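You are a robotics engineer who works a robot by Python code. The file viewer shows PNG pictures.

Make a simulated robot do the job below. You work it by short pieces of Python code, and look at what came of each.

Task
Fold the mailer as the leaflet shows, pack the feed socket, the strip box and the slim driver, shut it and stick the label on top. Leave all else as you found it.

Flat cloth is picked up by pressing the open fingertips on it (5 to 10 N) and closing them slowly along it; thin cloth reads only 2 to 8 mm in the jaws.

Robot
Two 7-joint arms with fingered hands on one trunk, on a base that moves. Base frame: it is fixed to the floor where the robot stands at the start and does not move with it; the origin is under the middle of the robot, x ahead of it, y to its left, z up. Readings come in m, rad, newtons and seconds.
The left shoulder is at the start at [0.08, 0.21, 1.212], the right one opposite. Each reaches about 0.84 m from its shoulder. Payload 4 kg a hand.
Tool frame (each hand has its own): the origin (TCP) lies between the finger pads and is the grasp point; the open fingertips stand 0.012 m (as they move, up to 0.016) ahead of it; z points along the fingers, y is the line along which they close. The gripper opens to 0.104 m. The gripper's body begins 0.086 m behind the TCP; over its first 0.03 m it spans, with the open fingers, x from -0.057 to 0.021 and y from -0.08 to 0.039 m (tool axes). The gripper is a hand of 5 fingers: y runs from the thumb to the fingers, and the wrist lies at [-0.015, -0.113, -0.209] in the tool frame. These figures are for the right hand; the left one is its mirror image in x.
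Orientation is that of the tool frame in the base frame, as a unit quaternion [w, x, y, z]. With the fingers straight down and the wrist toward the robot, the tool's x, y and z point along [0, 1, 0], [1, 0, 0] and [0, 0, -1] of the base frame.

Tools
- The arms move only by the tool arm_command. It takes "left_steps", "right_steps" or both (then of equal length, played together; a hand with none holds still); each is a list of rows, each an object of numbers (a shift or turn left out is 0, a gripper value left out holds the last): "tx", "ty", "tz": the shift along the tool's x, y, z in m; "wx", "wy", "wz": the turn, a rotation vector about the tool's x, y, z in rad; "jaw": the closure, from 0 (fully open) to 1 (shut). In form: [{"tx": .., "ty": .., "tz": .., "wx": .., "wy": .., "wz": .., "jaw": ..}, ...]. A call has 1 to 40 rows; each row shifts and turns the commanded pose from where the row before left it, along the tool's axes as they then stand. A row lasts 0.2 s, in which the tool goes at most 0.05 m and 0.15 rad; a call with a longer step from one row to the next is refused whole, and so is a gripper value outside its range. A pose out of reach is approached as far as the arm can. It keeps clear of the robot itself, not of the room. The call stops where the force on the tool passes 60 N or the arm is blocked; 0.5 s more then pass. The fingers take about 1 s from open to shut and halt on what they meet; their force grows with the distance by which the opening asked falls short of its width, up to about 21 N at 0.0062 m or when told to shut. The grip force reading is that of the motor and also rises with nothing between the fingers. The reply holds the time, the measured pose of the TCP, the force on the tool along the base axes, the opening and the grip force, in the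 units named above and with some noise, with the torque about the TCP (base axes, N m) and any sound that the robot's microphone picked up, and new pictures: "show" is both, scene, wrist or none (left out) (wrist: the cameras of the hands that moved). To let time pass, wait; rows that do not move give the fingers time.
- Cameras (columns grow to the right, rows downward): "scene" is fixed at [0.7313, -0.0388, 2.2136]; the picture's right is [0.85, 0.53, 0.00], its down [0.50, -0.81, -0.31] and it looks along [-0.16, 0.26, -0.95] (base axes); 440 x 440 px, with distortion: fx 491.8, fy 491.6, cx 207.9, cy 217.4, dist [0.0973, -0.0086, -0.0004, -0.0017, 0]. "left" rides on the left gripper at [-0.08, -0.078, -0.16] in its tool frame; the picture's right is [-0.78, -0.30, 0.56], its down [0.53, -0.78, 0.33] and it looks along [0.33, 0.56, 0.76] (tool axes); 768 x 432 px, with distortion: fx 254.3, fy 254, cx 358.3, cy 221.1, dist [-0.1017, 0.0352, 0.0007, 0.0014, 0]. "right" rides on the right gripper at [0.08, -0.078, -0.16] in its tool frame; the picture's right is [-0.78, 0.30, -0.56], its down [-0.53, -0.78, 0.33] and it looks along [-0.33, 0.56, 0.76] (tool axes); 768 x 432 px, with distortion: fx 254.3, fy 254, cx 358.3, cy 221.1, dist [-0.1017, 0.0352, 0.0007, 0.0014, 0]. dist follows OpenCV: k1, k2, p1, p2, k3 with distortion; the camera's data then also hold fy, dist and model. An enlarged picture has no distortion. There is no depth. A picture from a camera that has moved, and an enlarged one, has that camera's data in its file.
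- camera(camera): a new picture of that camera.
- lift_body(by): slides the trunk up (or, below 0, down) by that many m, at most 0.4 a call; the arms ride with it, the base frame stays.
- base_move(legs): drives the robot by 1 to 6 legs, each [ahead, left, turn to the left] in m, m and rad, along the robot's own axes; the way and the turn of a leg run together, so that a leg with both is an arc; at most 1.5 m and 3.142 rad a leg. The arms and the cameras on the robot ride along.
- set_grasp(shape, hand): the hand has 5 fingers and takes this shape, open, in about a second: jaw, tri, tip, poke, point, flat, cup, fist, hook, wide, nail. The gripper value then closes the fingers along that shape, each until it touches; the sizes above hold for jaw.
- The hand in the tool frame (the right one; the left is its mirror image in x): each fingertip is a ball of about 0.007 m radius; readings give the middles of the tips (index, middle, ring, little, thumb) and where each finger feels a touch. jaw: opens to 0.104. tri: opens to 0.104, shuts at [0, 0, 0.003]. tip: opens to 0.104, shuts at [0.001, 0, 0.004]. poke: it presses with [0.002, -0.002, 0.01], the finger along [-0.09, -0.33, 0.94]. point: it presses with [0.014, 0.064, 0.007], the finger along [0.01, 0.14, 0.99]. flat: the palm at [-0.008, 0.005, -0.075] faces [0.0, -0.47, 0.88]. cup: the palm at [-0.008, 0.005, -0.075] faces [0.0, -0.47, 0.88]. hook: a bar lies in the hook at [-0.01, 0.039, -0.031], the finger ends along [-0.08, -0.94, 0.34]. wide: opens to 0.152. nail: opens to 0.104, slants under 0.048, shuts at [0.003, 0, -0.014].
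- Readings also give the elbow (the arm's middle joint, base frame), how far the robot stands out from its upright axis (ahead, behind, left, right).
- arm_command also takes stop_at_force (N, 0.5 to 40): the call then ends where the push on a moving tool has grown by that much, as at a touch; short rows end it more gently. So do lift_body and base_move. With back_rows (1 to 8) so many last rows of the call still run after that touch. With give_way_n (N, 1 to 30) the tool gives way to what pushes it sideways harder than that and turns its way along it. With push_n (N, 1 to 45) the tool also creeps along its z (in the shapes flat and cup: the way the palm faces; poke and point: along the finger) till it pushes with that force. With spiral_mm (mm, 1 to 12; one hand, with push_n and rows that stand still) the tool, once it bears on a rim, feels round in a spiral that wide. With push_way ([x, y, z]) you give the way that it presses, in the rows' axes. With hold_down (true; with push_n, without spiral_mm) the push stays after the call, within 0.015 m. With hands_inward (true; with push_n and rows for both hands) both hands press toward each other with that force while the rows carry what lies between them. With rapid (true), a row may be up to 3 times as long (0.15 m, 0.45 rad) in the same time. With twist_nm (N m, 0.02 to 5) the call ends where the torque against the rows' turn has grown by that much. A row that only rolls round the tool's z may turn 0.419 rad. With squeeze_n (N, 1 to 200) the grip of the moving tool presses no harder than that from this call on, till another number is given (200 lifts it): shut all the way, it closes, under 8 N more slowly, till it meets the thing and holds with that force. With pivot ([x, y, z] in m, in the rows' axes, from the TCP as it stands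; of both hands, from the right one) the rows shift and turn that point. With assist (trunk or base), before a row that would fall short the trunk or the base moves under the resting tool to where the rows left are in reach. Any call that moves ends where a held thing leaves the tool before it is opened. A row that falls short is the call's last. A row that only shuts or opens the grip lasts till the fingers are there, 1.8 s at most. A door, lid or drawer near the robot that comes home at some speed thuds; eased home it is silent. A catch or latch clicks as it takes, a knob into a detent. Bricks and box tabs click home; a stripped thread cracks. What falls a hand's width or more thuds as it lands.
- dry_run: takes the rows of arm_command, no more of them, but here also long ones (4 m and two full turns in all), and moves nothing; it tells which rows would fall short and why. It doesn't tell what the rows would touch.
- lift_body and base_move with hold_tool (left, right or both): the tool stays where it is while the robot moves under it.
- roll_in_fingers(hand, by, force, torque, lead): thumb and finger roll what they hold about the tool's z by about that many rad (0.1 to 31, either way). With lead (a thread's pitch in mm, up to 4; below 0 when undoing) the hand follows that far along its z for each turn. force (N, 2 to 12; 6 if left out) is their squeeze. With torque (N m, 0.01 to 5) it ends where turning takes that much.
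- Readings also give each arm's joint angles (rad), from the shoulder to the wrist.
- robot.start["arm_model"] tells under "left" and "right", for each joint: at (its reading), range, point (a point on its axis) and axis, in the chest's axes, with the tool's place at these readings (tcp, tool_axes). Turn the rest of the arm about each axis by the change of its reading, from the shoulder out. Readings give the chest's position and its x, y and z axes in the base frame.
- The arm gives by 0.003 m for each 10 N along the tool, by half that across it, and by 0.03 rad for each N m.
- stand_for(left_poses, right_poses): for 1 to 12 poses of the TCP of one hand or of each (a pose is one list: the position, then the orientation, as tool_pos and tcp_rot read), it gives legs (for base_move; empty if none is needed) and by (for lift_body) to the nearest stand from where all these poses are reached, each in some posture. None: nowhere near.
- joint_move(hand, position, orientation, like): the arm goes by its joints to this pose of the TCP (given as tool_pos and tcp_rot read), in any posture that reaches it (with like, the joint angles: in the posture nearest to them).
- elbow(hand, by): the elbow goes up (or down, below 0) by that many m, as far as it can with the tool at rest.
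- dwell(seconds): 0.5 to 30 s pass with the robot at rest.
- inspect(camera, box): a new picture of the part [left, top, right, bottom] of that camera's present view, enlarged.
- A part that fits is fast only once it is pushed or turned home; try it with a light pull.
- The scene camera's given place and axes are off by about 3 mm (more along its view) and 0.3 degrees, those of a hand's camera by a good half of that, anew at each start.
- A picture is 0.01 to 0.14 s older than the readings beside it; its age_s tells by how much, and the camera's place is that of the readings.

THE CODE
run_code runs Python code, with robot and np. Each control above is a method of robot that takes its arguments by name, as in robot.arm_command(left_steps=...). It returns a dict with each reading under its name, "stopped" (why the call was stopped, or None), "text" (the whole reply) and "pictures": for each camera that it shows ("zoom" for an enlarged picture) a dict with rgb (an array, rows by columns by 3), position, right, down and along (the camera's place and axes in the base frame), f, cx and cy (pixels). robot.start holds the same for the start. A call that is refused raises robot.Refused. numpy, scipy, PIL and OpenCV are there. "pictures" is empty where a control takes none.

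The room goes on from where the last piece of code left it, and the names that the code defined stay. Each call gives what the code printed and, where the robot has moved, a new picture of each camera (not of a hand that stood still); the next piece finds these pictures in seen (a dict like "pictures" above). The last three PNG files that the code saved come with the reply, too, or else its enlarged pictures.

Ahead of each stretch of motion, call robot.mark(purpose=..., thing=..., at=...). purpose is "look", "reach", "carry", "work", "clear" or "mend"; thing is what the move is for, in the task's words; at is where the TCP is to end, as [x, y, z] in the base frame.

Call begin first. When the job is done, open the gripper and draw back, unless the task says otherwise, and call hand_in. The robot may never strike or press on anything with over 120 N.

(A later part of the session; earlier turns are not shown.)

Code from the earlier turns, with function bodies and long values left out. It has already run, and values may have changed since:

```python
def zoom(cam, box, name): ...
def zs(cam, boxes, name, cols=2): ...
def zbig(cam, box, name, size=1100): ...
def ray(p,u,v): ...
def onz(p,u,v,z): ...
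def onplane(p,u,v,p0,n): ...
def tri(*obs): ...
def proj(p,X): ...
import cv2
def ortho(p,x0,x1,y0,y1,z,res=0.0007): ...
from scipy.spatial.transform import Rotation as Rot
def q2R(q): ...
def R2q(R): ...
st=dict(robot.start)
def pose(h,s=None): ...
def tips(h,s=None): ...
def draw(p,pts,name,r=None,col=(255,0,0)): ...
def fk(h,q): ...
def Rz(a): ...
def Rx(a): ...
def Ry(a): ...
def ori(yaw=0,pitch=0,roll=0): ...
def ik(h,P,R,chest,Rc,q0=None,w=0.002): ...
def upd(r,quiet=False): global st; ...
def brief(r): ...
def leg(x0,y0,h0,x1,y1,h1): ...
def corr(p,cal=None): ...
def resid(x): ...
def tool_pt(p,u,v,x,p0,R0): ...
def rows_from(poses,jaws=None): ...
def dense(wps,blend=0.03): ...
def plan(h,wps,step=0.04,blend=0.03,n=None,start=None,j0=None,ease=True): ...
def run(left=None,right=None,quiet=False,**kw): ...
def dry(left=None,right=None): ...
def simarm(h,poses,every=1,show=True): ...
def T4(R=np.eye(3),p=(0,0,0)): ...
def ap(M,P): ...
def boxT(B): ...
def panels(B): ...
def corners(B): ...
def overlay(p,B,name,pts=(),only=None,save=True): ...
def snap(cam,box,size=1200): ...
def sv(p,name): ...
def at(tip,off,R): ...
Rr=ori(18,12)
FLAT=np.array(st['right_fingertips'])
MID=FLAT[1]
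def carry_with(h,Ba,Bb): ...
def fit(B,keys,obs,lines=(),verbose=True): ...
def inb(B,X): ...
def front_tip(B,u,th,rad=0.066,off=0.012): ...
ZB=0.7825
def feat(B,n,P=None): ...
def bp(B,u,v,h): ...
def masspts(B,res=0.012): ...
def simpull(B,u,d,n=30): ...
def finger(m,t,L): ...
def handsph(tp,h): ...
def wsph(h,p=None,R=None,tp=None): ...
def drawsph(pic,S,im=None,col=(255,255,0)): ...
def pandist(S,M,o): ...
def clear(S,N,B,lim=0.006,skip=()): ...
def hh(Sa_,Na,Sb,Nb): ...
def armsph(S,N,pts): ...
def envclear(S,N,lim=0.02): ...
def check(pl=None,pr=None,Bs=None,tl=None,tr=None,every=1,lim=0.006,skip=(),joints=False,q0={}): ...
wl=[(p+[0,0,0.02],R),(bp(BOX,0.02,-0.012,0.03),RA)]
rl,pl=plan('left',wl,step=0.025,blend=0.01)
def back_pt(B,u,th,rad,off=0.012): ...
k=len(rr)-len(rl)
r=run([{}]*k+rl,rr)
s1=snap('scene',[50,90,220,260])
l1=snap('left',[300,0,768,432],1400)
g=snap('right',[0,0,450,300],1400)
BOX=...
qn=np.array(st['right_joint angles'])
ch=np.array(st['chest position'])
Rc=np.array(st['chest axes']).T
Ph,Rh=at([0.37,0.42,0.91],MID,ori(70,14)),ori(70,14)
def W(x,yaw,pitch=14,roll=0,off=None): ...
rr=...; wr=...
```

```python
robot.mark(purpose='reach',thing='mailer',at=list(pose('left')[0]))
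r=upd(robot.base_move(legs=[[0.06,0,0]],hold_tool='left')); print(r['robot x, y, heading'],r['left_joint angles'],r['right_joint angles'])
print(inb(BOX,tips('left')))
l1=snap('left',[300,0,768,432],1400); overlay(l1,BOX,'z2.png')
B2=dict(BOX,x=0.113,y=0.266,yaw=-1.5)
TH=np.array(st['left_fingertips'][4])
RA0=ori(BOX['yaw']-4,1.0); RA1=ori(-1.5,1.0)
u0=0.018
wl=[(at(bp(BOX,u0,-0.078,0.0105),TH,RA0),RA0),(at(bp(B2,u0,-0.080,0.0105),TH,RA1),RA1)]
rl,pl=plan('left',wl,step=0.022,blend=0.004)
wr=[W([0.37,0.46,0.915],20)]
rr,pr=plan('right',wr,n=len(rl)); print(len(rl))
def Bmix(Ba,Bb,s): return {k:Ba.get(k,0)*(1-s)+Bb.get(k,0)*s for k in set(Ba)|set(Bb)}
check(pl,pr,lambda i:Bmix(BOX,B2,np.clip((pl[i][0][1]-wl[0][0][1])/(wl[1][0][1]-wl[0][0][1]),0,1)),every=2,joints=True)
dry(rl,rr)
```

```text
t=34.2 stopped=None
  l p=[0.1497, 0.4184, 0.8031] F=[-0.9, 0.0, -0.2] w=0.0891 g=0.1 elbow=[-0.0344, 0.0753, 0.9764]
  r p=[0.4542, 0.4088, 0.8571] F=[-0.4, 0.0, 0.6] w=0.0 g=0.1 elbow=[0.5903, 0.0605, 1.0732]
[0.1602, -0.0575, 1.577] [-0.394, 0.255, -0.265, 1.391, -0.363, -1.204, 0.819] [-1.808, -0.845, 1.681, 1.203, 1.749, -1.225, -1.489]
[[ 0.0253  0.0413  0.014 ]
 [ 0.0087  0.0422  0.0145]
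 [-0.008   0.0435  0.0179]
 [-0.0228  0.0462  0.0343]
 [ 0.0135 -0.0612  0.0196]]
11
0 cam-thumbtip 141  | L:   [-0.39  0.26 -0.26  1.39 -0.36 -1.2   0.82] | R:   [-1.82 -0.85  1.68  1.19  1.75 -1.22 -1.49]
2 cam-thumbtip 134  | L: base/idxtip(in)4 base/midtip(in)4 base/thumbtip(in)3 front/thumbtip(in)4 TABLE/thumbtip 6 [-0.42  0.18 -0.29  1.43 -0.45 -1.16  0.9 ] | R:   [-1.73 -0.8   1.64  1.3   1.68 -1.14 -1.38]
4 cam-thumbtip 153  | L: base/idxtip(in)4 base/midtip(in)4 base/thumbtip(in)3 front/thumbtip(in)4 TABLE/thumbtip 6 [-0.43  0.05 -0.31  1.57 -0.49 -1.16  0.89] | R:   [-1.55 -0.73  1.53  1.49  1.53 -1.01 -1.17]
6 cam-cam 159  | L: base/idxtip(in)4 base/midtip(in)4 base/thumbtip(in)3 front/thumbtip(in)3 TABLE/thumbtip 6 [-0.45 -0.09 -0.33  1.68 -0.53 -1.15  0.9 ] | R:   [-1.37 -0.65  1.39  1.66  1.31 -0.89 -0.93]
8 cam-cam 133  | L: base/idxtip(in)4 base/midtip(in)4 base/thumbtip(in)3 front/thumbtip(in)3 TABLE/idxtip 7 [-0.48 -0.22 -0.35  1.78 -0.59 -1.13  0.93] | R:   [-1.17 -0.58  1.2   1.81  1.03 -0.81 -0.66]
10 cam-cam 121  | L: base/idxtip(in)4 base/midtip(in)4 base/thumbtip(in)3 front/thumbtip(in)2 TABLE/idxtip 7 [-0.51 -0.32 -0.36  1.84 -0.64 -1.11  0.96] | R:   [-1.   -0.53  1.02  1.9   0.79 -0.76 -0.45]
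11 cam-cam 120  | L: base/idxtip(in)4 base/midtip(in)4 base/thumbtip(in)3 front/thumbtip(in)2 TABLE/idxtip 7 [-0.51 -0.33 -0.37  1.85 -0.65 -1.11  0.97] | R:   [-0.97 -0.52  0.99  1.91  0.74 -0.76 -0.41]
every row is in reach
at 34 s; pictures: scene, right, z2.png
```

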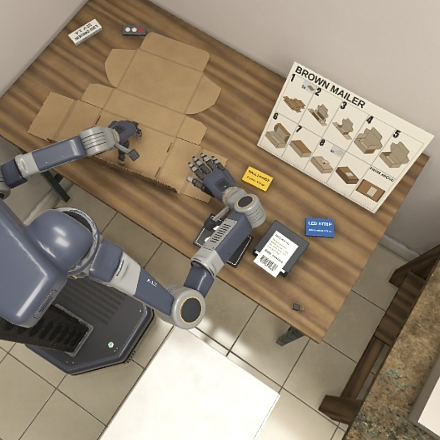

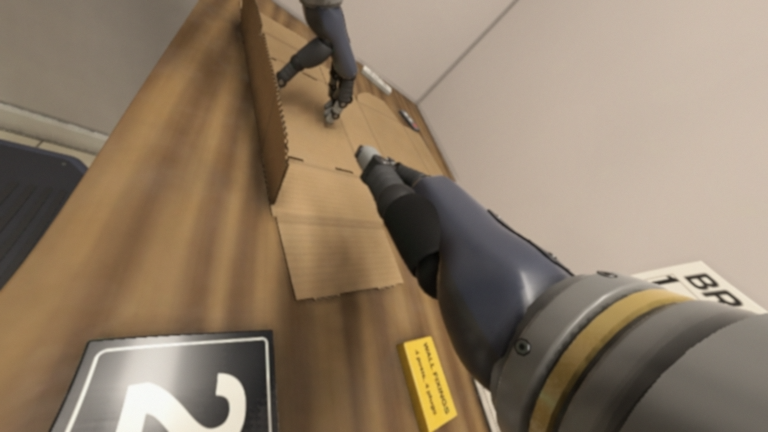

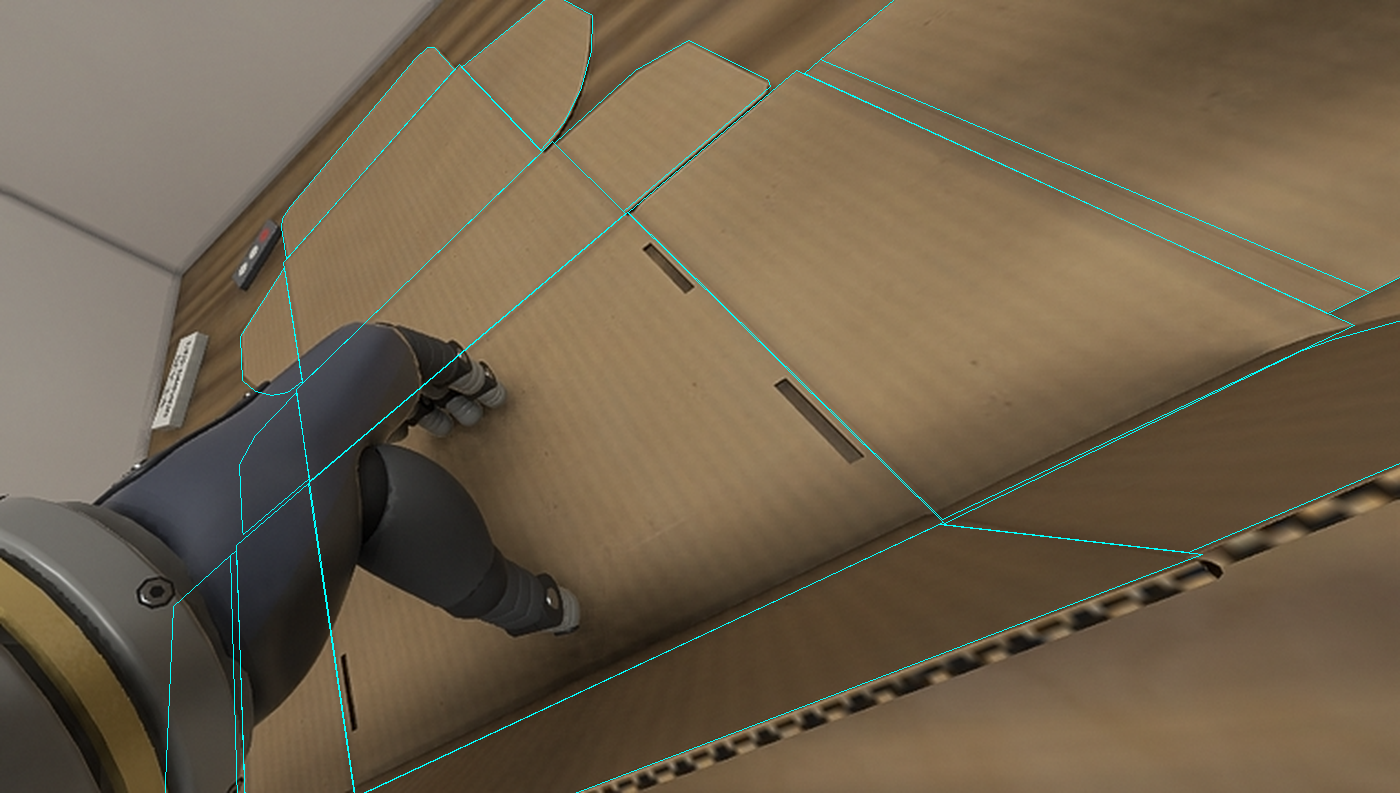

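```python
robot.mark(purpose='carry',thing='mailer',at=list(wl[-1][0]))
r=run(rl,rr); print(r['right_joint angles'])
BOX=dict(B2)
s1=snap('scene',[10,60,250,300]); overlay(s1,BOX,'z1.png',tips('left'))
l1=snap('left',[300,0,768,432],1400); overlay(l1,BOX,'z2.png')
```

```text
t=36.9 stopped=None
  l p=[0.13, 0.2372, 0.7976] F=[0.4, 0.6, 0.5] w=0.0886 g=0.0 elbow=[-0.1162, -0.0759, 0.9966]
  r p=[0.3921, 0.3661, 0.8707] F=[0.4, -0.9, -0.3] w=0.0 g=0.1 elbow=[0.4924, -0.0786, 1.0168]
  > left_touch: [-, -, -, -, [-0.0041, -0.0596, 0.0104]]
  > left joints allow a turn about the tool's z of: [2.618, -1.047]
  > right joints allow a turn about the tool's z of: [4.712, -1.396]
[-0.97, -0.525, 0.984, 1.918, 0.738, -0.757, -0.407]
at 37 s; pictures: scene, right, left, z1.png, z2.png
```

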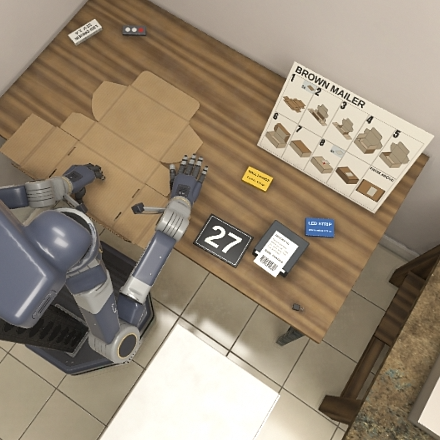

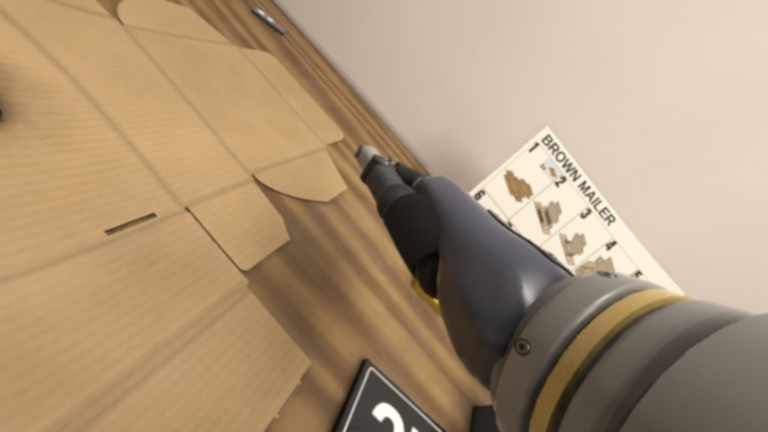

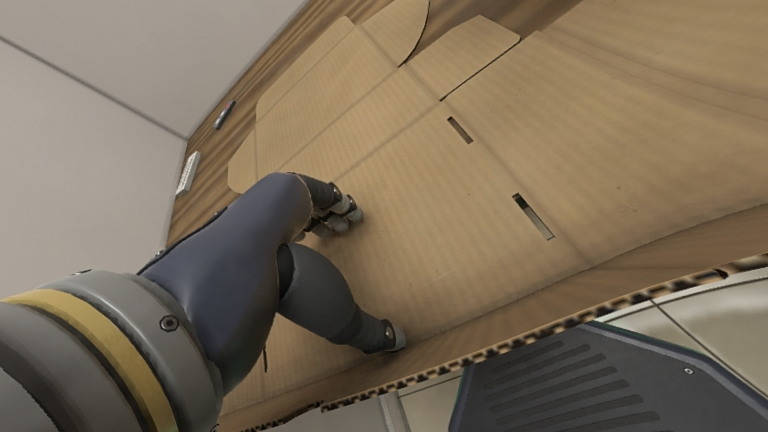

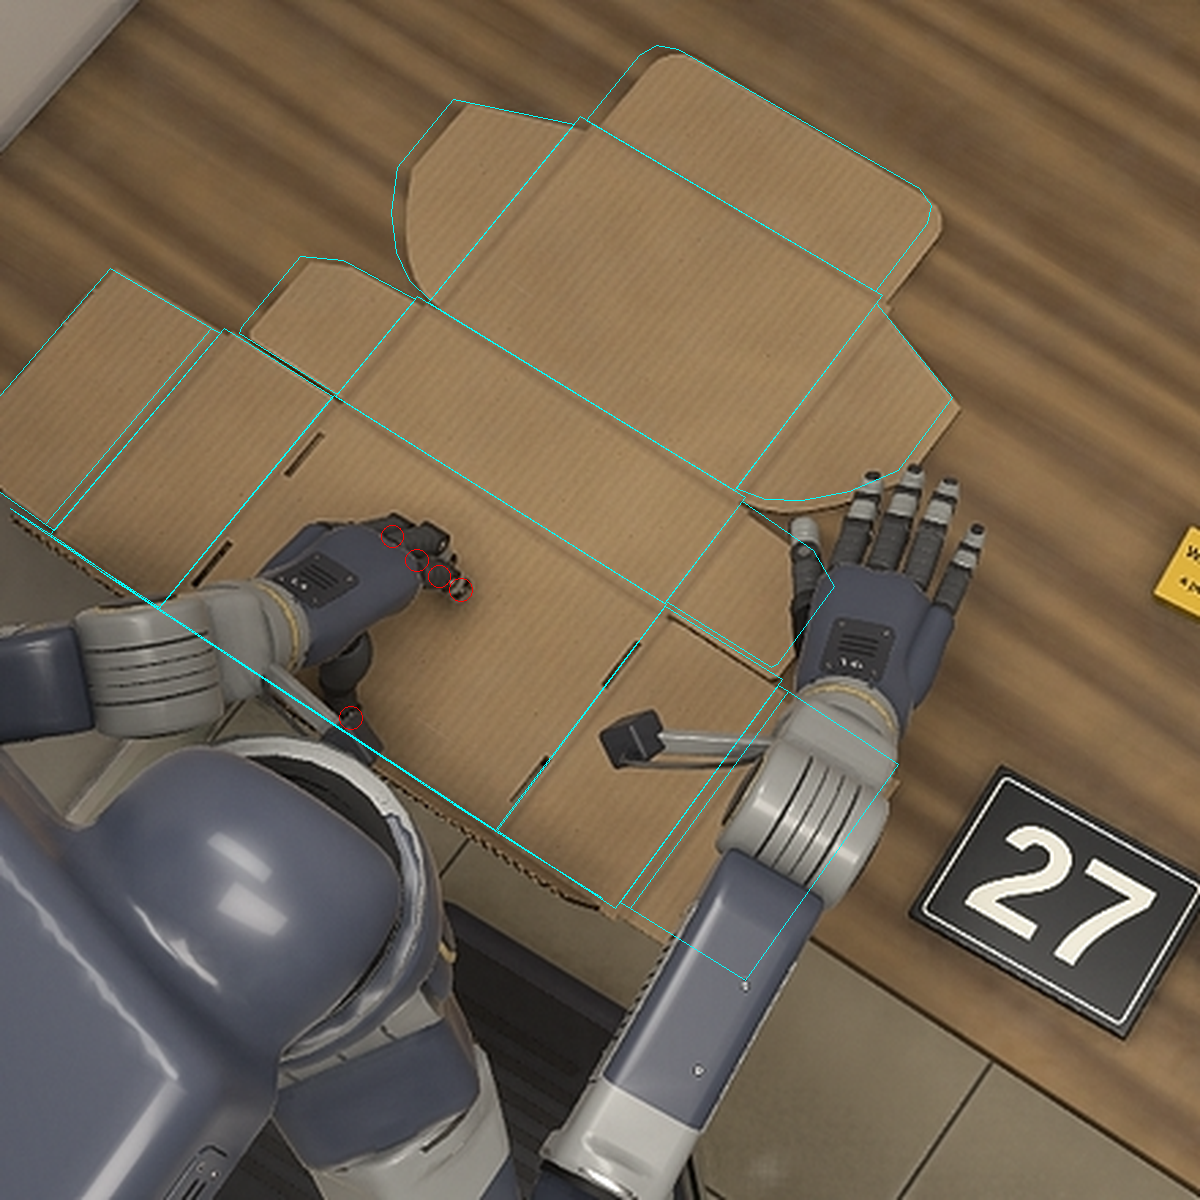

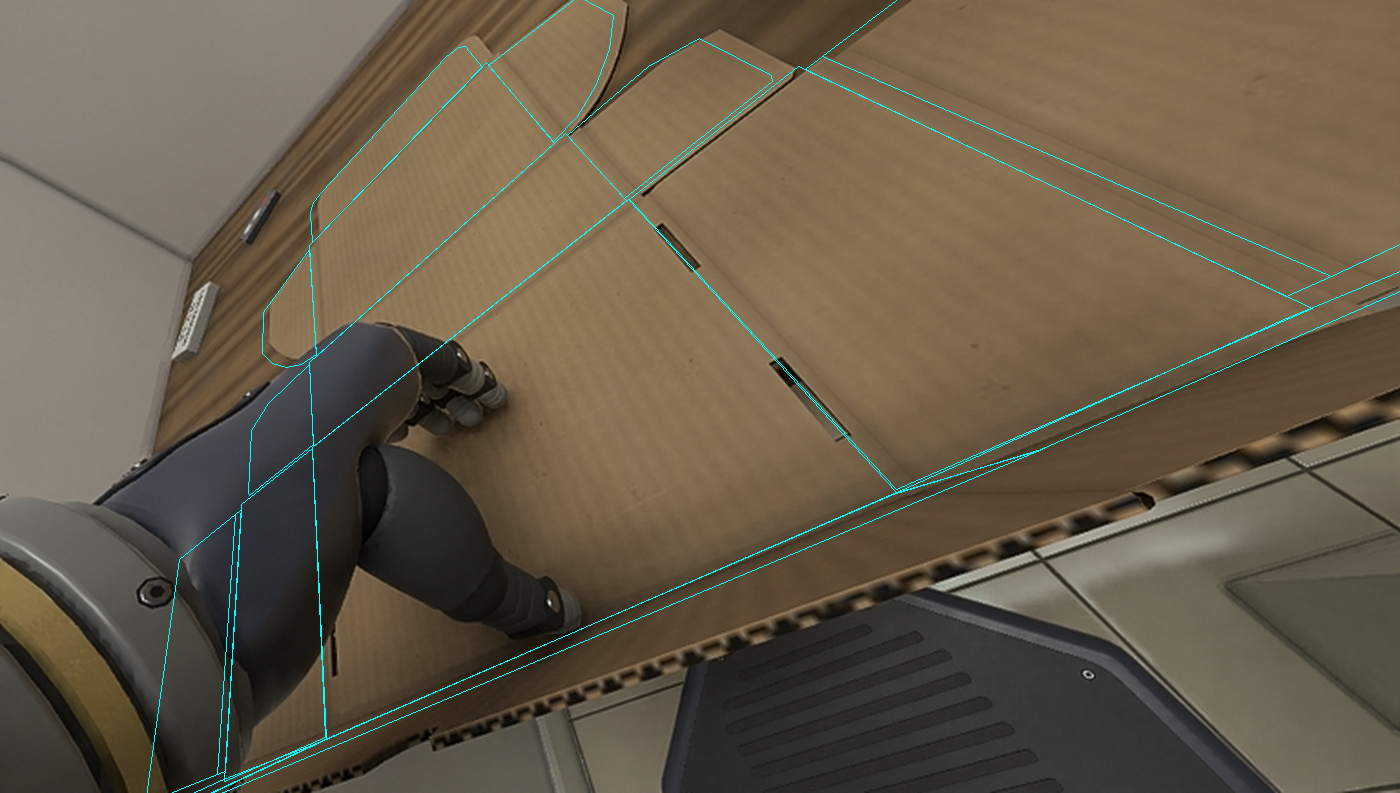

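```python
BOX=fit(BOX,['x','y','yaw','front'],[(s1,'slotRfar',621,665),(s1,'slotRnear',530,778),(s1,'slotLfar',304,454),(s1,'slotLnear',212,563),(s1,'baseBR',669,616),(s1,'baseBL',341,400),(s1,'hingeR',742,504),(s1,'flapR',960,408),(s1,'flapL',467,103),(s1,'LtipFar',114,268),(l1,'slotRfar',678,247),(l1,'slotRnear',810,399),(l1,'frontR.m',1140,498)],
 [(s1,'frontL.m','frontR.m',480,847),(l1,'frontL.m','frontR.m',1000,546),(l1,'frontL.m','frontR.m',700,655),(l1,'frontL.m','frontR.m',480,731)])
print(inb(BOX,tips('left')))
robot.mark(purpose='reach',thing='mailer lid',at=list(pose('right')[0]))
r=upd(robot.elbow(hand='right',by=-0.045)); print(r['right_joint angles'])
```

```text
{'x': 0.1173, 'y': 0.2635, 'yaw': -2.523, 'front': 79.7055} res mm [ 0.3 -0.9  0.3  1.1  1.1  0.1  0.4  0.7 -0.4 -0.7  0.8  0.7 -1.5 -1.1 -0.   2.4 -0.4  1.5  4.2  0.5 -2.3  1.  -2.1  0.3  0.1  0.6 -2.4  0.6 -0.  -0.1]
[[ 0.0187  0.0258  0.0116]
 [ 0.002   0.0253  0.012 ]
 [-0.0147  0.0252  0.0154]
 [-0.0298  0.0258  0.0318]
 [ 0.0156 -0.0784  0.0119]]
t=38.4 stopped=None
  l p=[0.1299, 0.2372, 0.7974] F=[0.4, 0.0, 1.0] w=0.0888 g=0.0 elbow=[-0.1162, -0.0759, 0.9966]
  r p=[0.3918, 0.3645, 0.8708] F=[0.2, 0.1, -0.1] w=0.0 g=0.1 elbow=[0.3942, -0.0691, 0.9874]
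[-0.428, -0.279, 0.707, 1.918, 0.721, -0.97, -0.719]
at 38 s; pictures: scene
```

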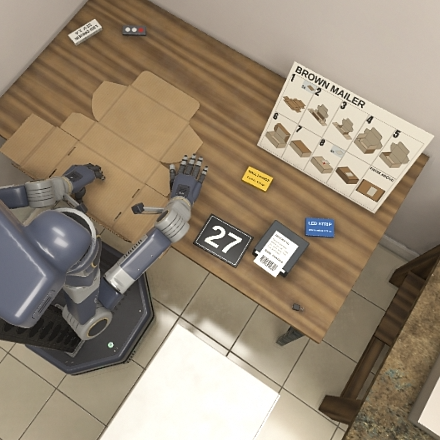

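```python
EDGE=np.array([0.13,0.2325,0.7795]); EAX=np.array([1,-0.027,0])/np.hypot(1,0.027)
def rot_about(P,R,c,ax,deg):
    Q=Rot.from_rotvec(np.array(ax)*np.radians(deg)).as_matrix(); return Q@(np.array(P)-c)+c,Q@R
def tilted(B,deg,**kw):
    c,_=rot_about([B['x'],B['y'],ZB],np.eye(3),EDGE,EAX,deg); return dict(B,x=c[0],y=c[1],z=c[2],tilt=deg,**kw)
BF=dict(BOX)
p,R=pose('left'); PL0=p+[0,0.001,-0.0035]; RL0=R.copy()
wl=[(PL0,RL0)]+[rot_about(PL0,RL0,EDGE,EAX,a) for a in (6,12,18,23)]
wr=[W([0.375,0.49,0.88],45),W(bp(BF,0.245,0.205,0.06),66),W(bp(BF,0.235,0.205,0.018),72)]
rr,pr=plan('right',wr,step=0.035,blend=0.02); rl,pl=plan('left',wl,n=len(rr),blend=0.002); print(len(rr))
def Bi(i):
    a=np.degrees(Rot.from_matrix(pl[i][1]@RL0.T).magnitude()); return tilted(BF,a,back=-min(a,12),lid=-min(max(a-12,0),7))
qe=check(pl,pr,Bi,every=2,joints=True)
dry(rl,rr)
```

```text
11
0 cam-cam 120  | L: base/idxtip(in)4 base/midtip(in)4 base/thumbtip(in)4 front/thumbtip(in)4 TABLE/idxtip 7 [-0.5  -0.33 -0.37  1.85 -0.65 -1.11  0.96] | R:   [-0.43 -0.27  0.71  1.91  0.71 -0.97 -0.72]
2 cam-cam 152  | L: base/idxtip(in)0 base/midtip(in)1 base/ringtip(in)4 base/thumbtip(in)0 front/thumbtip(in)4 TABLE/idxtip 6 [-0.51 -0.36 -0.38  1.83 -0.72 -1.06  1.02] | R:   [-0.42 -0.13  0.84  1.8   0.8  -1.14 -0.98]
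4 cam-elbow 73  | L: base/idxtip(in)0 base/midtip(in)1 base/ringtip(in)4 base/thumbtip(in)-0 front/thumbtip(in)4  [-0.53 -0.4  -0.4   1.81 -0.88 -1.    1.15] | R:   [-0.21  0.17  0.91  1.55  0.73 -1.47 -1.38]
6 cam-elbow 73  | L: base/idxtip(in)0 base/midtip(in)1 base/ringtip(in)4 base/thumbtip(in)-0 front/thumbtip(in)4  [-0.55 -0.44 -0.42  1.78 -1.05 -0.96  1.31] | R:   [ 0.01  0.37  0.85  1.3   0.61 -1.65 -1.67]
8 cam-elbow 112  | L: base/idxtip(in)0 base/midtip(in)1 base/ringtip(in)4 base/thumbtip(in)-0 front/thumbtip(in)4  [-0.58 -0.46 -0.44  1.73 -1.23 -0.94  1.47] | R:   [ 0.18  0.49  0.76  1.06  0.5  -1.75 -1.9 ]
10 cam-elbow 153  | L: base/idxtip(in)0 base/midtip(in)1 base/ringtip(in)4 base/thumbtip(in)-0 front/thumbtip(in)4  [-0.6  -0.47 -0.44  1.69 -1.35 -0.96  1.59] | R:   [ 0.3   0.59  0.69  0.76  0.41 -1.69 -2.09]
11 cam-elbow 161  | L: base/idxtip(in)0 base/midtip(in)1 base/ringtip(in)4 base/thumbtip(in)-0 front/thumbtip(in)4  [-0.61 -0.47 -0.45  1.68 -1.37 -0.96  1.61] | R:  TABLE/midtip 8 [ 0.32  0.61  0.68  0.69  0.39 -1.66 -2.12]
every row is in reach
at 38 s; pictures: scene
```

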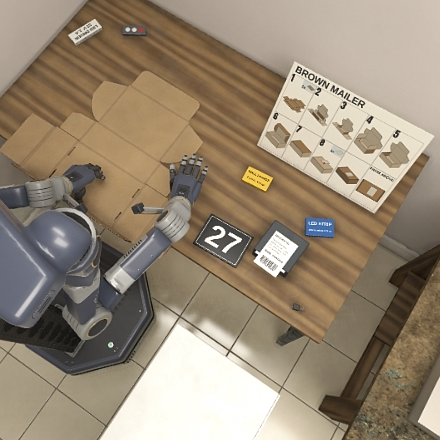

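```python
robot.mark(purpose='work',thing='mailer',at=list(wl[-1][0]))
r=run(rl+[{},{}],rr); print(r['right_joint angles'])
BOX=tilted(BF,22,back=-12,lid=-7)
s1=snap('scene',[10,60,250,300]); overlay(s1,BOX,'z1.png',tips('right'))
l1=snap('left',[200,0,668,300],1400); overlay(l1,BOX,'z2.png')
g=snap('right',[150,0,520,260],1400); overlay(g,BOX,'z3.png',tips('right'))
```

```text
t=41.9 stopped=None
  l p=[0.1291, 0.2308, 0.7949] F=[0.3, -1.6, 2.7] w=0.088 g=0.1 elbow=[-0.1445, -0.0993, 1.0131]
  r p=[0.45, 0.4179, 0.7551] F=[0.7, -0.1, 0.1] w=0.0 g=0.1 elbow=[0.4013, 0.1863, 1.0212]
  > left_mean force: [-0.58, -0.89, 2.69]
  > left_touch: [-, -, -, -, [-0.0029, -0.0568, 0.0096]]
  > right_mean force: [-0.04, 0.02, -0.06]
  > left joints allow a turn about the tool's z of: [1.396, -1.396]
  > right joints allow a turn about the tool's z of: [4.712, -0.873]
[0.302, 0.618, 0.744, 0.695, 0.342, -1.677, -2.143]
at 42 s; pictures: scene, right, left, z1.png, z2.png, z3.png
```

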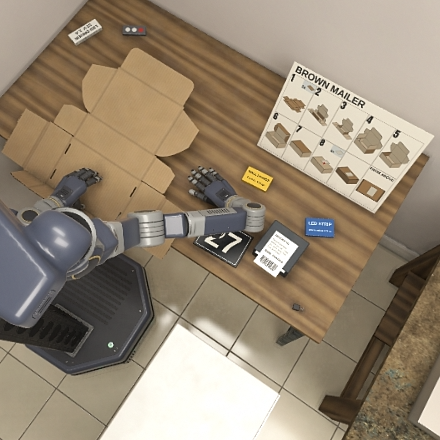

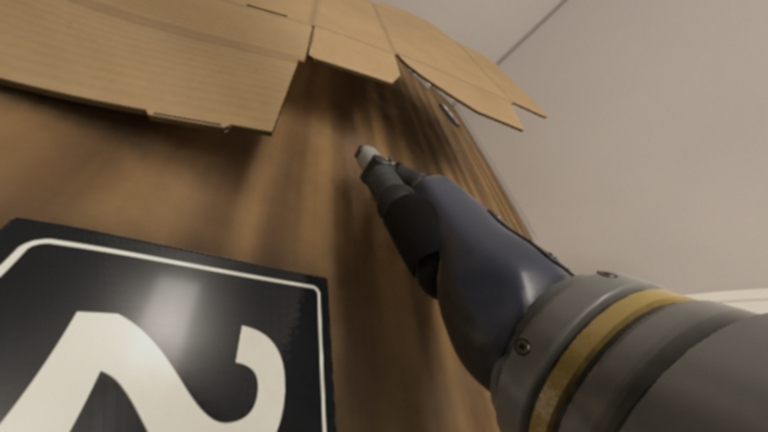

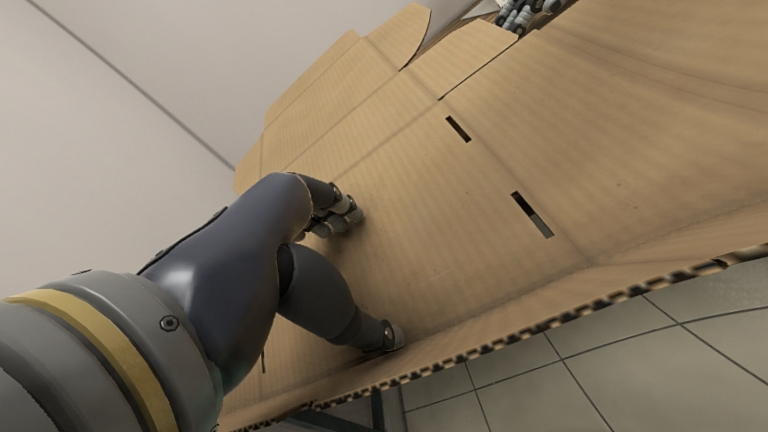

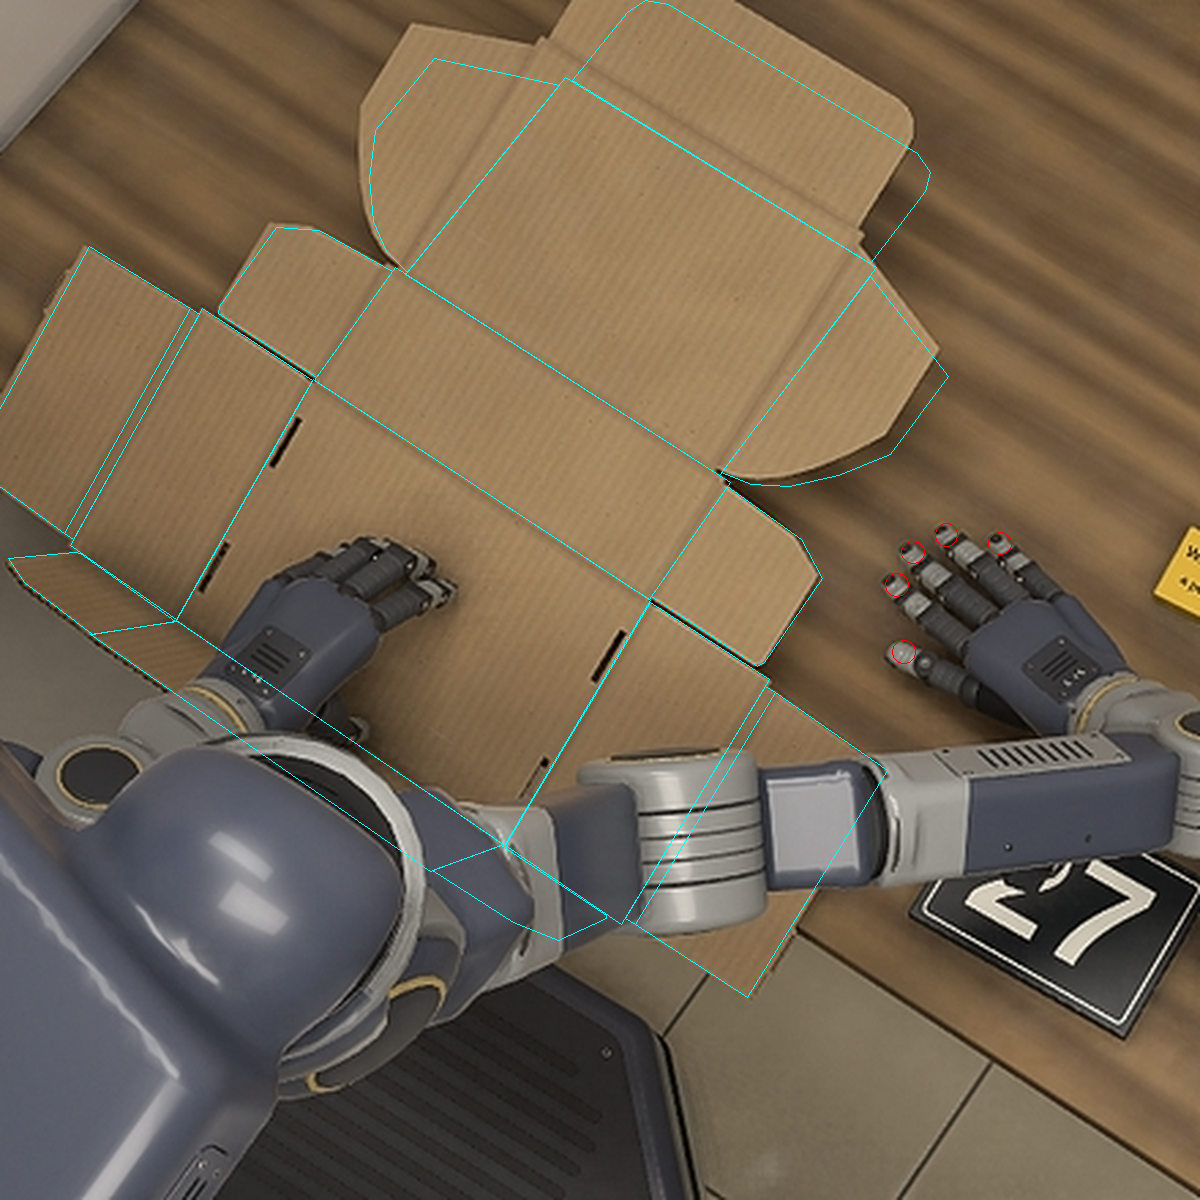

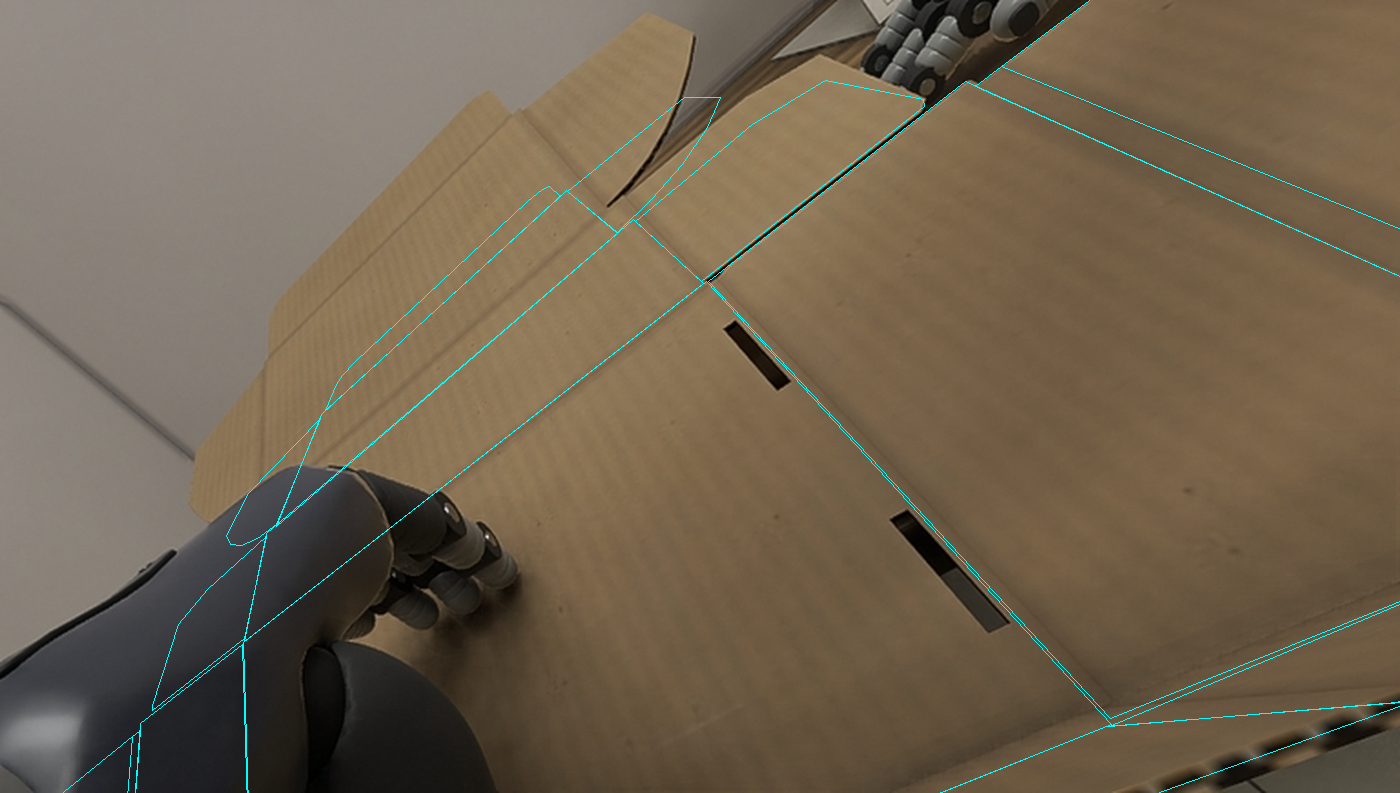

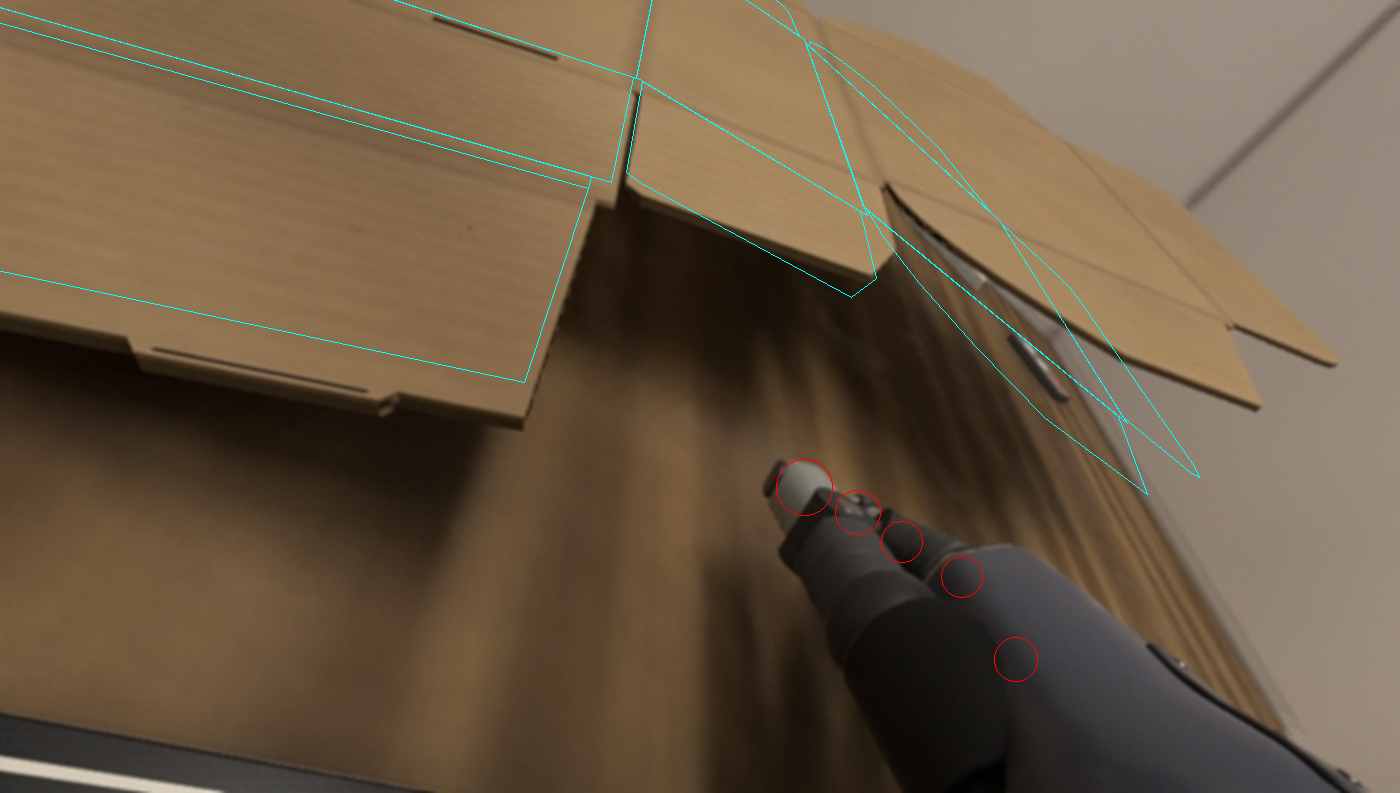

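```python
BOX=fit(dict(BOX),['x','y','z','yaw','tilt','back','lid','oR'],[(s1,'slotRfar',609,656),(s1,'slotLfar',285,442),(s1,'slotLnear',214,567),(s1,'baseBR',650,600),(s1,'baseBL',314,379),(s1,'hingeR',716,470),(s1,'flapR',939,349),(s1,'flapL',412,23),(s1,'lidR',864,235),(s1,'lidL',543,36),(l1,'slotRfar',757,355),(l1,'slotRnear',950,571),(l1,'hingeR',608,206),(l1,'lidR',517,108),(g,'RtipFar',525,418),(g,'hingeR',885,184),(g,'flapR',1261,406)])
BT=dict(BOX)
def untilt(B):
    c,_=rot_about([B['x'],B['y'],B['z']],np.eye(3),EDGE,EAX,-B['tilt']); o=dict(B,x=c[0],y=c[1],tilt=0,back=0,lid=0,oR=0); o.pop('z'); print(c); return o
BF=untilt(BT); BF['front']=81
def back_pt(B,u,th,rad,off=0.012):
    t=np.radians(th); return ap(boxT(B),[u,0.0884+rad*np.cos(t)+off*np.sin(t),rad*np.sin(t)-off*np.cos(t)])
RH=ori(BF['yaw'],5,20); RING=np.array(st['left_fingertips'][2])
PH=at(bp(BF,0.0,0.024,0.008),RING,RH)
print(inb(BF,PH+np.array(st['left_fingertips'])@RH.T))
q0={'left':st['left_joint angles'],'right':st['right_joint angles']}
LP=[(28,0.16,80,16),(42,0.16,92,14),(56,0.16,106,12),(70,0.16,118,10),(85,0.16,126,7),(100,0.16,128,4),(115,0.16,124,2),(129,0.16,118,0)]
pr=[W(back_pt(BF,0.10,th,rad),yw,pt) for th,rad,yw,pt in LP]
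qe=check([(PH,RH)]*len(pr),pr,lambda i:dict(BF,back=LP[i][0]),joints=True,lim=0.004)
```

```text
{'x': 0.1179, 'y': 0.2603, 'z': 0.7954, 'yaw': -2.5906, 'tilt': 21.5664, 'back': -4.4196, 'lid': 1.3048, 'oR': -2.2035} res mm [ 0.  -0.6  1.7 -0.2  1.   0.   0.4 -0.3  1.1  0.4  0.2  0.4  0.4  1.9 -0.1  1.8 -0.1 -0.4 -0.5  1.  -1.9 -0.9 -2.  -0.8 -0.6  1.6  0.2 -0.3  0.1  0.  -1.2
 -3.6 -0.8 -3.7]
[0.118  0.2642 0.7842]
[[ 0.0301  0.0243 -0.007 ]
 [ 0.0145  0.0241 -0.0009]
 [-0.      0.024   0.008 ]
 [-0.0085  0.0237  0.0286]
 [ 0.023  -0.0789 -0.0126]]
0 wrist-elbow 78  | L: base/idx(in)-0 base/idxtip(in)-7 base/midtip(in)-8 base/ringtip(in)0 base/thumb(in)-5 base/thumbtip(in)-8 front/flange(in)3 front/thumb(in)3 front/thumbtip(in)3 TABLE/idxtip -8 [-0.6  -0.11 -0.58  1.57 -0.86 -1.45  1.08] | R: lid/idx(in)-4 lid/idxtip(in)-8 lid/mid(out)-3 lid/midtip(out)-3 lid/ring(out)1 lid/ringtip(out)1 fR/palm(in)-9 fR/idx(in)-6 fR/idxtip(in)-6 fR/mid(in)-9 fR/midtip(out)-2 fR/ring(in)-10 fR/ringtip(out)-0 fR/lit(out)-6  [-0.04  0.65  0.74  0.78  0.43 -1.64 -1.95]
1 wrist-elbow 104  | L: base/idx(in)-0 base/idxtip(in)-7 base/midtip(in)-8 base/ringtip(in)0 base/thumb(in)-5 base/thumbtip(in)-8 front/flange(in)3 front/thumb(in)3 front/thumbtip(in)3 TABLE/idxtip -8 [-0.6  -0.11 -0.58  1.57 -0.86 -1.45  1.08] | R: lid/idx(in)1 lid/idxtip(in)-7 lid/mid(out)-1 lid/midtip(out)-1 fR/palm(in)-14 fR/idx(in)-5 fR/idxtip(in)-6 fR/mid(in)-10 fR/midtip(out)-0 fR/ring(out)-1  [ 0.01  0.76  0.65  0.73  0.36 -1.8  -2.  ]
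2 wrist-elbow 128  | L: base/idx(in)-0 base/idxtip(in)-7 base/midtip(in)-8 base/ringtip(in)0 base/thumb(in)-5 base/thumbtip(in)-8 front/flange(in)3 front/thumb(in)3 front/thumbtip(in)3 TABLE/idxtip -8 [-0.6  -0.11 -0.58  1.57 -0.86 -1.45  1.08] | R: lid/idx(in)3 lid/idxtip(in)-7 lid/mid(out)3 lid/midtip(out)3 fR/palm(out)-14 fR/idx(in)-10 fR/idxtip(in)-8 fR/mid(out)3 fR/midtip(out)4 fR/thenar(in)-10 fR/thumb(in)-9  [ 0.02  0.87  0.55  0.65  0.31 -1.94 -2.1 ]
3 mid-midtip 157  | L: base/idx(in)-0 base/idxtip(in)-7 base/midtip(in)-8 base/ringtip(in)0 base/thumb(in)-5 base/thumbtip(in)-8 front/flange(in)3 front/thumb(in)3 front/thumbtip(in)3 TABLE/idxtip -8 [-0.6  -0.11 -0.58  1.57 -0.86 -1.45  1.08] | R: lid/idxtip(in)-7 fR/idx(out)-6 fR/idxtip(out)-8 fR/thenar(out)3 fR/thumb(out)-10 fR/thumbtip(in)-9  [ 0.18  0.87 -0.08  0.68  0.77 -1.99 -2.03]
4 mid-midtip 141  | L: base/idx(in)-0 base/idxtip(in)-7 base/midtip(in)-8 base/ringtip(in)0 base/thumb(in)-5 base/thumbtip(in)-8 front/flange(in)3 front/thumb(in)3 front/thumbtip(in)3 TABLE/idxtip -8 [-0.6  -0.11 -0.58  1.57 -0.86 -1.45  1.08] | R: lid/idxtip(out)-5 lid/midtip(out)3 fR/idx(out)-0 fR/idxtip(out)-8 fR/thumbtip(out)-7  [ 0.35  0.85 -0.57  0.88  1.13 -1.99 -1.93]
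5 palm-midtip 112  | L: base/idx(in)-0 base/idxtip(in)-7 base/midtip(in)-8 base/ringtip(in)0 base/thumb(in)-5 base/thumbtip(in)-8 front/flange(in)3 front/thumb(in)3 front/thumbtip(in)3 TABLE/idxtip -8 [-0.6  -0.11 -0.58  1.57 -0.86 -1.45  1.08] | R: lid/idxtip(out)-5 lid/midtip(out)2 fR/idx(out)3 fR/idxtip(out)-7 fR/thumbtip(out)0  [ 0.49  0.78 -0.77  1.15  1.22 -1.99 -1.81]
6 palm-midtip 81  | L: base/idx(in)-0 base/idxtip(in)-7 base/midtip(in)-8 base/ringtip(in)0 base/thumb(in)-5 base/thumbtip(in)-8 front/flange(in)3 front/thumb(in)3 front/thumbtip(in)3 TABLE/idxtip -8 [-0.6  -0.11 -0.58  1.57 -0.86 -1.45  1.08] | R: lid/idxtip(out)-6 lid/midtip(out)1 fR/idx(out)3 fR/idxtip(out)-8 fR/thumbtip(out)2  [ 0.66  0.63 -0.87  1.42  1.18 -1.99 -1.68]
7 palm-midtip 49  | L: base/idx(in)-0 base/idxtip(in)-7 base/midtip(in)-8 base/ringtip(in)0 base/thumb(in)-5 base/thumbtip(in)-8 front/flange(in)3 front/thumb(in)3 front/thumbtip(in)3 TABLE/idxtip -8 [-0.6  -0.11 -0.58  1.57 -0.86 -1.45  1.08] | R: lid/idxtip(out)-7 lid/midtip(out)-1 fR/idx(out)3 fR/idxtip(out)-8 fR/thumbtip(out)3  [ 0.87  0.45 -0.99  1.63  1.07 -1.99 -1.62]
at 42 s; pictures: none, as the robot has not moved
```

```python
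FA=np.array([0,0.88,0.47]);FA/=np.linalg.norm(FA)
def ori2(yaw,pitch,spin): return ori(yaw,pitch)@Rot.from_rotvec(FA*np.radians(spin)).as_matrix()
RH=ori(BF['yaw'],5,-18); PH=at(bp(BF,-0.015,0.024,0.008),RING,RH)
print(inb(BF,PH+np.array(st['left_fingertips'])@RH.T))
print(clear(*wsph('left',PH,RH),dict(BF,back=131),0.02))
SF,NF=handsph(FLAT,'right'); NFa=np.array(NF)
def inpoly(Q,o,m=0):
    o=np.array(o,float); c=(o*1000).astype(np.float32)
    return np.array([cv2.pointPolygonTest(c,(float(q[0]*1000),float(q[1]*1000)),True)>-m_*1000 for q,m_ in zip(Q,m)])
def lidpose(B,th,rad,u,R):
    Bb=dict(B,back=th); P=panels(Bb); M=P['back'][0]
    p=at(back_pt(B,u,th,rad),MID,R); X=SF[:,:3]@R.T+p; Q=ap(np.linalg.inv(M),X); top=Q[:,2]+SF[:,3]+0.003
    onlid=(Q[:,0]<0.122)&(Q[:,1]>0.087)
    sh=top[onlid].max(); p=p-M[:3,2]*sh; top=top-sh; X=X-M[:3,2]*sh
    fl=(Q[:,0]>=0.122)&inpoly(ap(np.linalg.inv(P['fR'][0]),X),P['fR'][1],SF[:,3]*.5)
    er=inpoly(ap(np.linalg.inv(P['eBR'][0]),X),P['eBR'][1],SF[:,3]*.7)
    fa=np.degrees(np.arctan2(top[fl],np.maximum(Q[fl,0]-0.122,0.02))).max() if fl.any() else -30
    ea=top[er].max() if er.any() else -0.05
    return p,fa,ea,(X[:,2]-SF[:,3]).min()-0.7795
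ch=np.array(st['chest position']); Rc=np.array(st['chest axes']).T
for th in (30,55,80,105,129):
    res=[]
    for yw in range(70,131,10):
        for pt in (26,18,10,0,-12):
            for sp in range(-135,136,15):
                R=ori2(yw,pt,sp); p,fa,ea,tz=lidpose(BF,th,0.17,0.095,R)
                if tz>0.008 and ea<-0.003: res.append((max(fa,-3)+0.08*abs(yw-85)+0.03*abs(sp),yw,pt,sp,fa,p,R))
    res.sort(key=lambda t:t[0]); print('th',th); k=0
    for c,yw,pt,sp,fa,p,R in res[:60]:
        q,e,pts=ik('right',p,R,ch,Rc,st['right_joint angles'])
        if e<0.001:
            print('  ',yw,pt,sp,'flap %.0f'%fa,q.round(2),pts[3].round(2)); k+=1
            if k>=5: break
```

```text
[[ 0.0179  0.0243  0.0147]
 [ 0.0019  0.0241  0.0099]
 [-0.015   0.024   0.008 ]
 [-0.0343  0.0237  0.019 ]
 [ 0.0159 -0.0789  0.0059]]
base/idxtip(in)7 base/mid(in)16 base/midtip(in)2 base/ring(in)14 base/ringtip(in)0 base/littip(in)11 base/thumb(in)14 base/thumbtip(in)-2 front/flange(in)13 front/thenar(in)12 front/thumb(in)6 front/thumbtip(in)3 back/idx(in)5 back/idxtip(in)16 back/mid(in)-1 back/midtip(in)16 back/ring(in)5 back/ringtip(in)19 back/lit(in)16 lid/link(in)12 lid/flange(in)16 lid/palm(in)7 lid/idx(in)5 lid/mid(in)5 lid/ring(in)8 lid/lit(in)16 tuck/wrist(in)-1 tuck/link(in)12 tuck/cam(in)12
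th 30
th 55
   110 26 -45 flap -9 [ 0.15  0.92  0.72  0.31  0.49 -1.77 -2.94] [0.39 0.25 1.08]
   110 18 -45 flap -4 [ 0.06  0.85  0.64  0.58  0.53 -1.81 -2.86] [0.37 0.24 1.06]
   120 10 -45 flap -8 [ 0.06  0.97  0.56  0.45  0.41 -1.81 -2.95] [0.37 0.26 1.09]
   130 0 -30 flap -7 [-0.    1.09  0.44  0.38  0.24 -1.81 -2.79] [0.36 0.28 1.12]
   120 -12 -60 flap -6 [ 0.07  0.81  0.08  0.9   0.68 -1.72 -2.98] [0.38 0.23 1.05]
th 80
   90 -12 45 flap -3 [ 0.48  0.82 -0.7   1.19  1.15 -1.99 -0.5 ] [0.47 0.2  1.06]
   100 -12 45 flap -6 [ 0.45  0.94 -0.81  1.04  1.24 -1.99 -0.66] [0.48 0.23 1.08]
   100 -12 60 flap -9 [ 0.49  0.97 -0.92  1.01  1.42 -1.99 -0.41] [0.49 0.23 1.09]
   100 18 -75 flap -3 [ 0.11  0.35  0.35  1.28  1.19 -1.75 -2.98] [0.37 0.11 0.98]
   100 -12 75 flap -6 [ 0.53  0.98 -0.99  1.01  1.57 -1.99 -0.15] [0.5  0.22 1.1 ]
th 105
   70 -12 0 flap -4 [ 0.63  0.37 -0.67  1.98  0.7  -1.99 -0.8 ] [0.43 0.09 0.99]
   80 -12 30 flap -10 [ 0.84  0.57 -0.95  1.81  1.12 -1.99 -0.37] [0.49 0.11 1.01]
   70 -12 15 flap -5 [ 0.78  0.44 -0.84  1.95  0.87 -1.99 -0.5 ] [0.46 0.1  0.99]
   80 -12 45 flap -6 [ 0.9   0.57 -1.01  1.79  1.23 -1.99 -0.13] [0.5  0.11 1.01]
   90 -12 45 flap -6 [ 0.84  0.69 -1.05  1.67  1.32 -1.99 -0.26] [0.52 0.13 1.03]
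th 129
   90 -12 15 flap -11 [-1.85 -0.57  1.63  2.03  1.1  -1.84 -0.7 ] [0.53 0.05 1.02]
   70 -12 0 flap -8 [-0.65 -0.1   0.69  2.27  0.52 -1.99 -0.98] [ 0.39 -0.02  0.98]
   100 -12 0 flap -7 [ 1.07  0.39 -1.19  1.99  0.9  -1.99 -1.2 ] [0.47 0.06 0.99]
   80 0 30 flap -9 [-1.2  -0.22  1.37  2.    1.01 -1.99 -0.74] [ 0.43 -0.02  0.98]
   80 -12 30 flap -33 [-1.68 -0.35  1.62  2.08  0.99 -1.99 -0.44] [0.47 0.02 0.99]
at 42 s; pictures: none, as the robot has not moved
```

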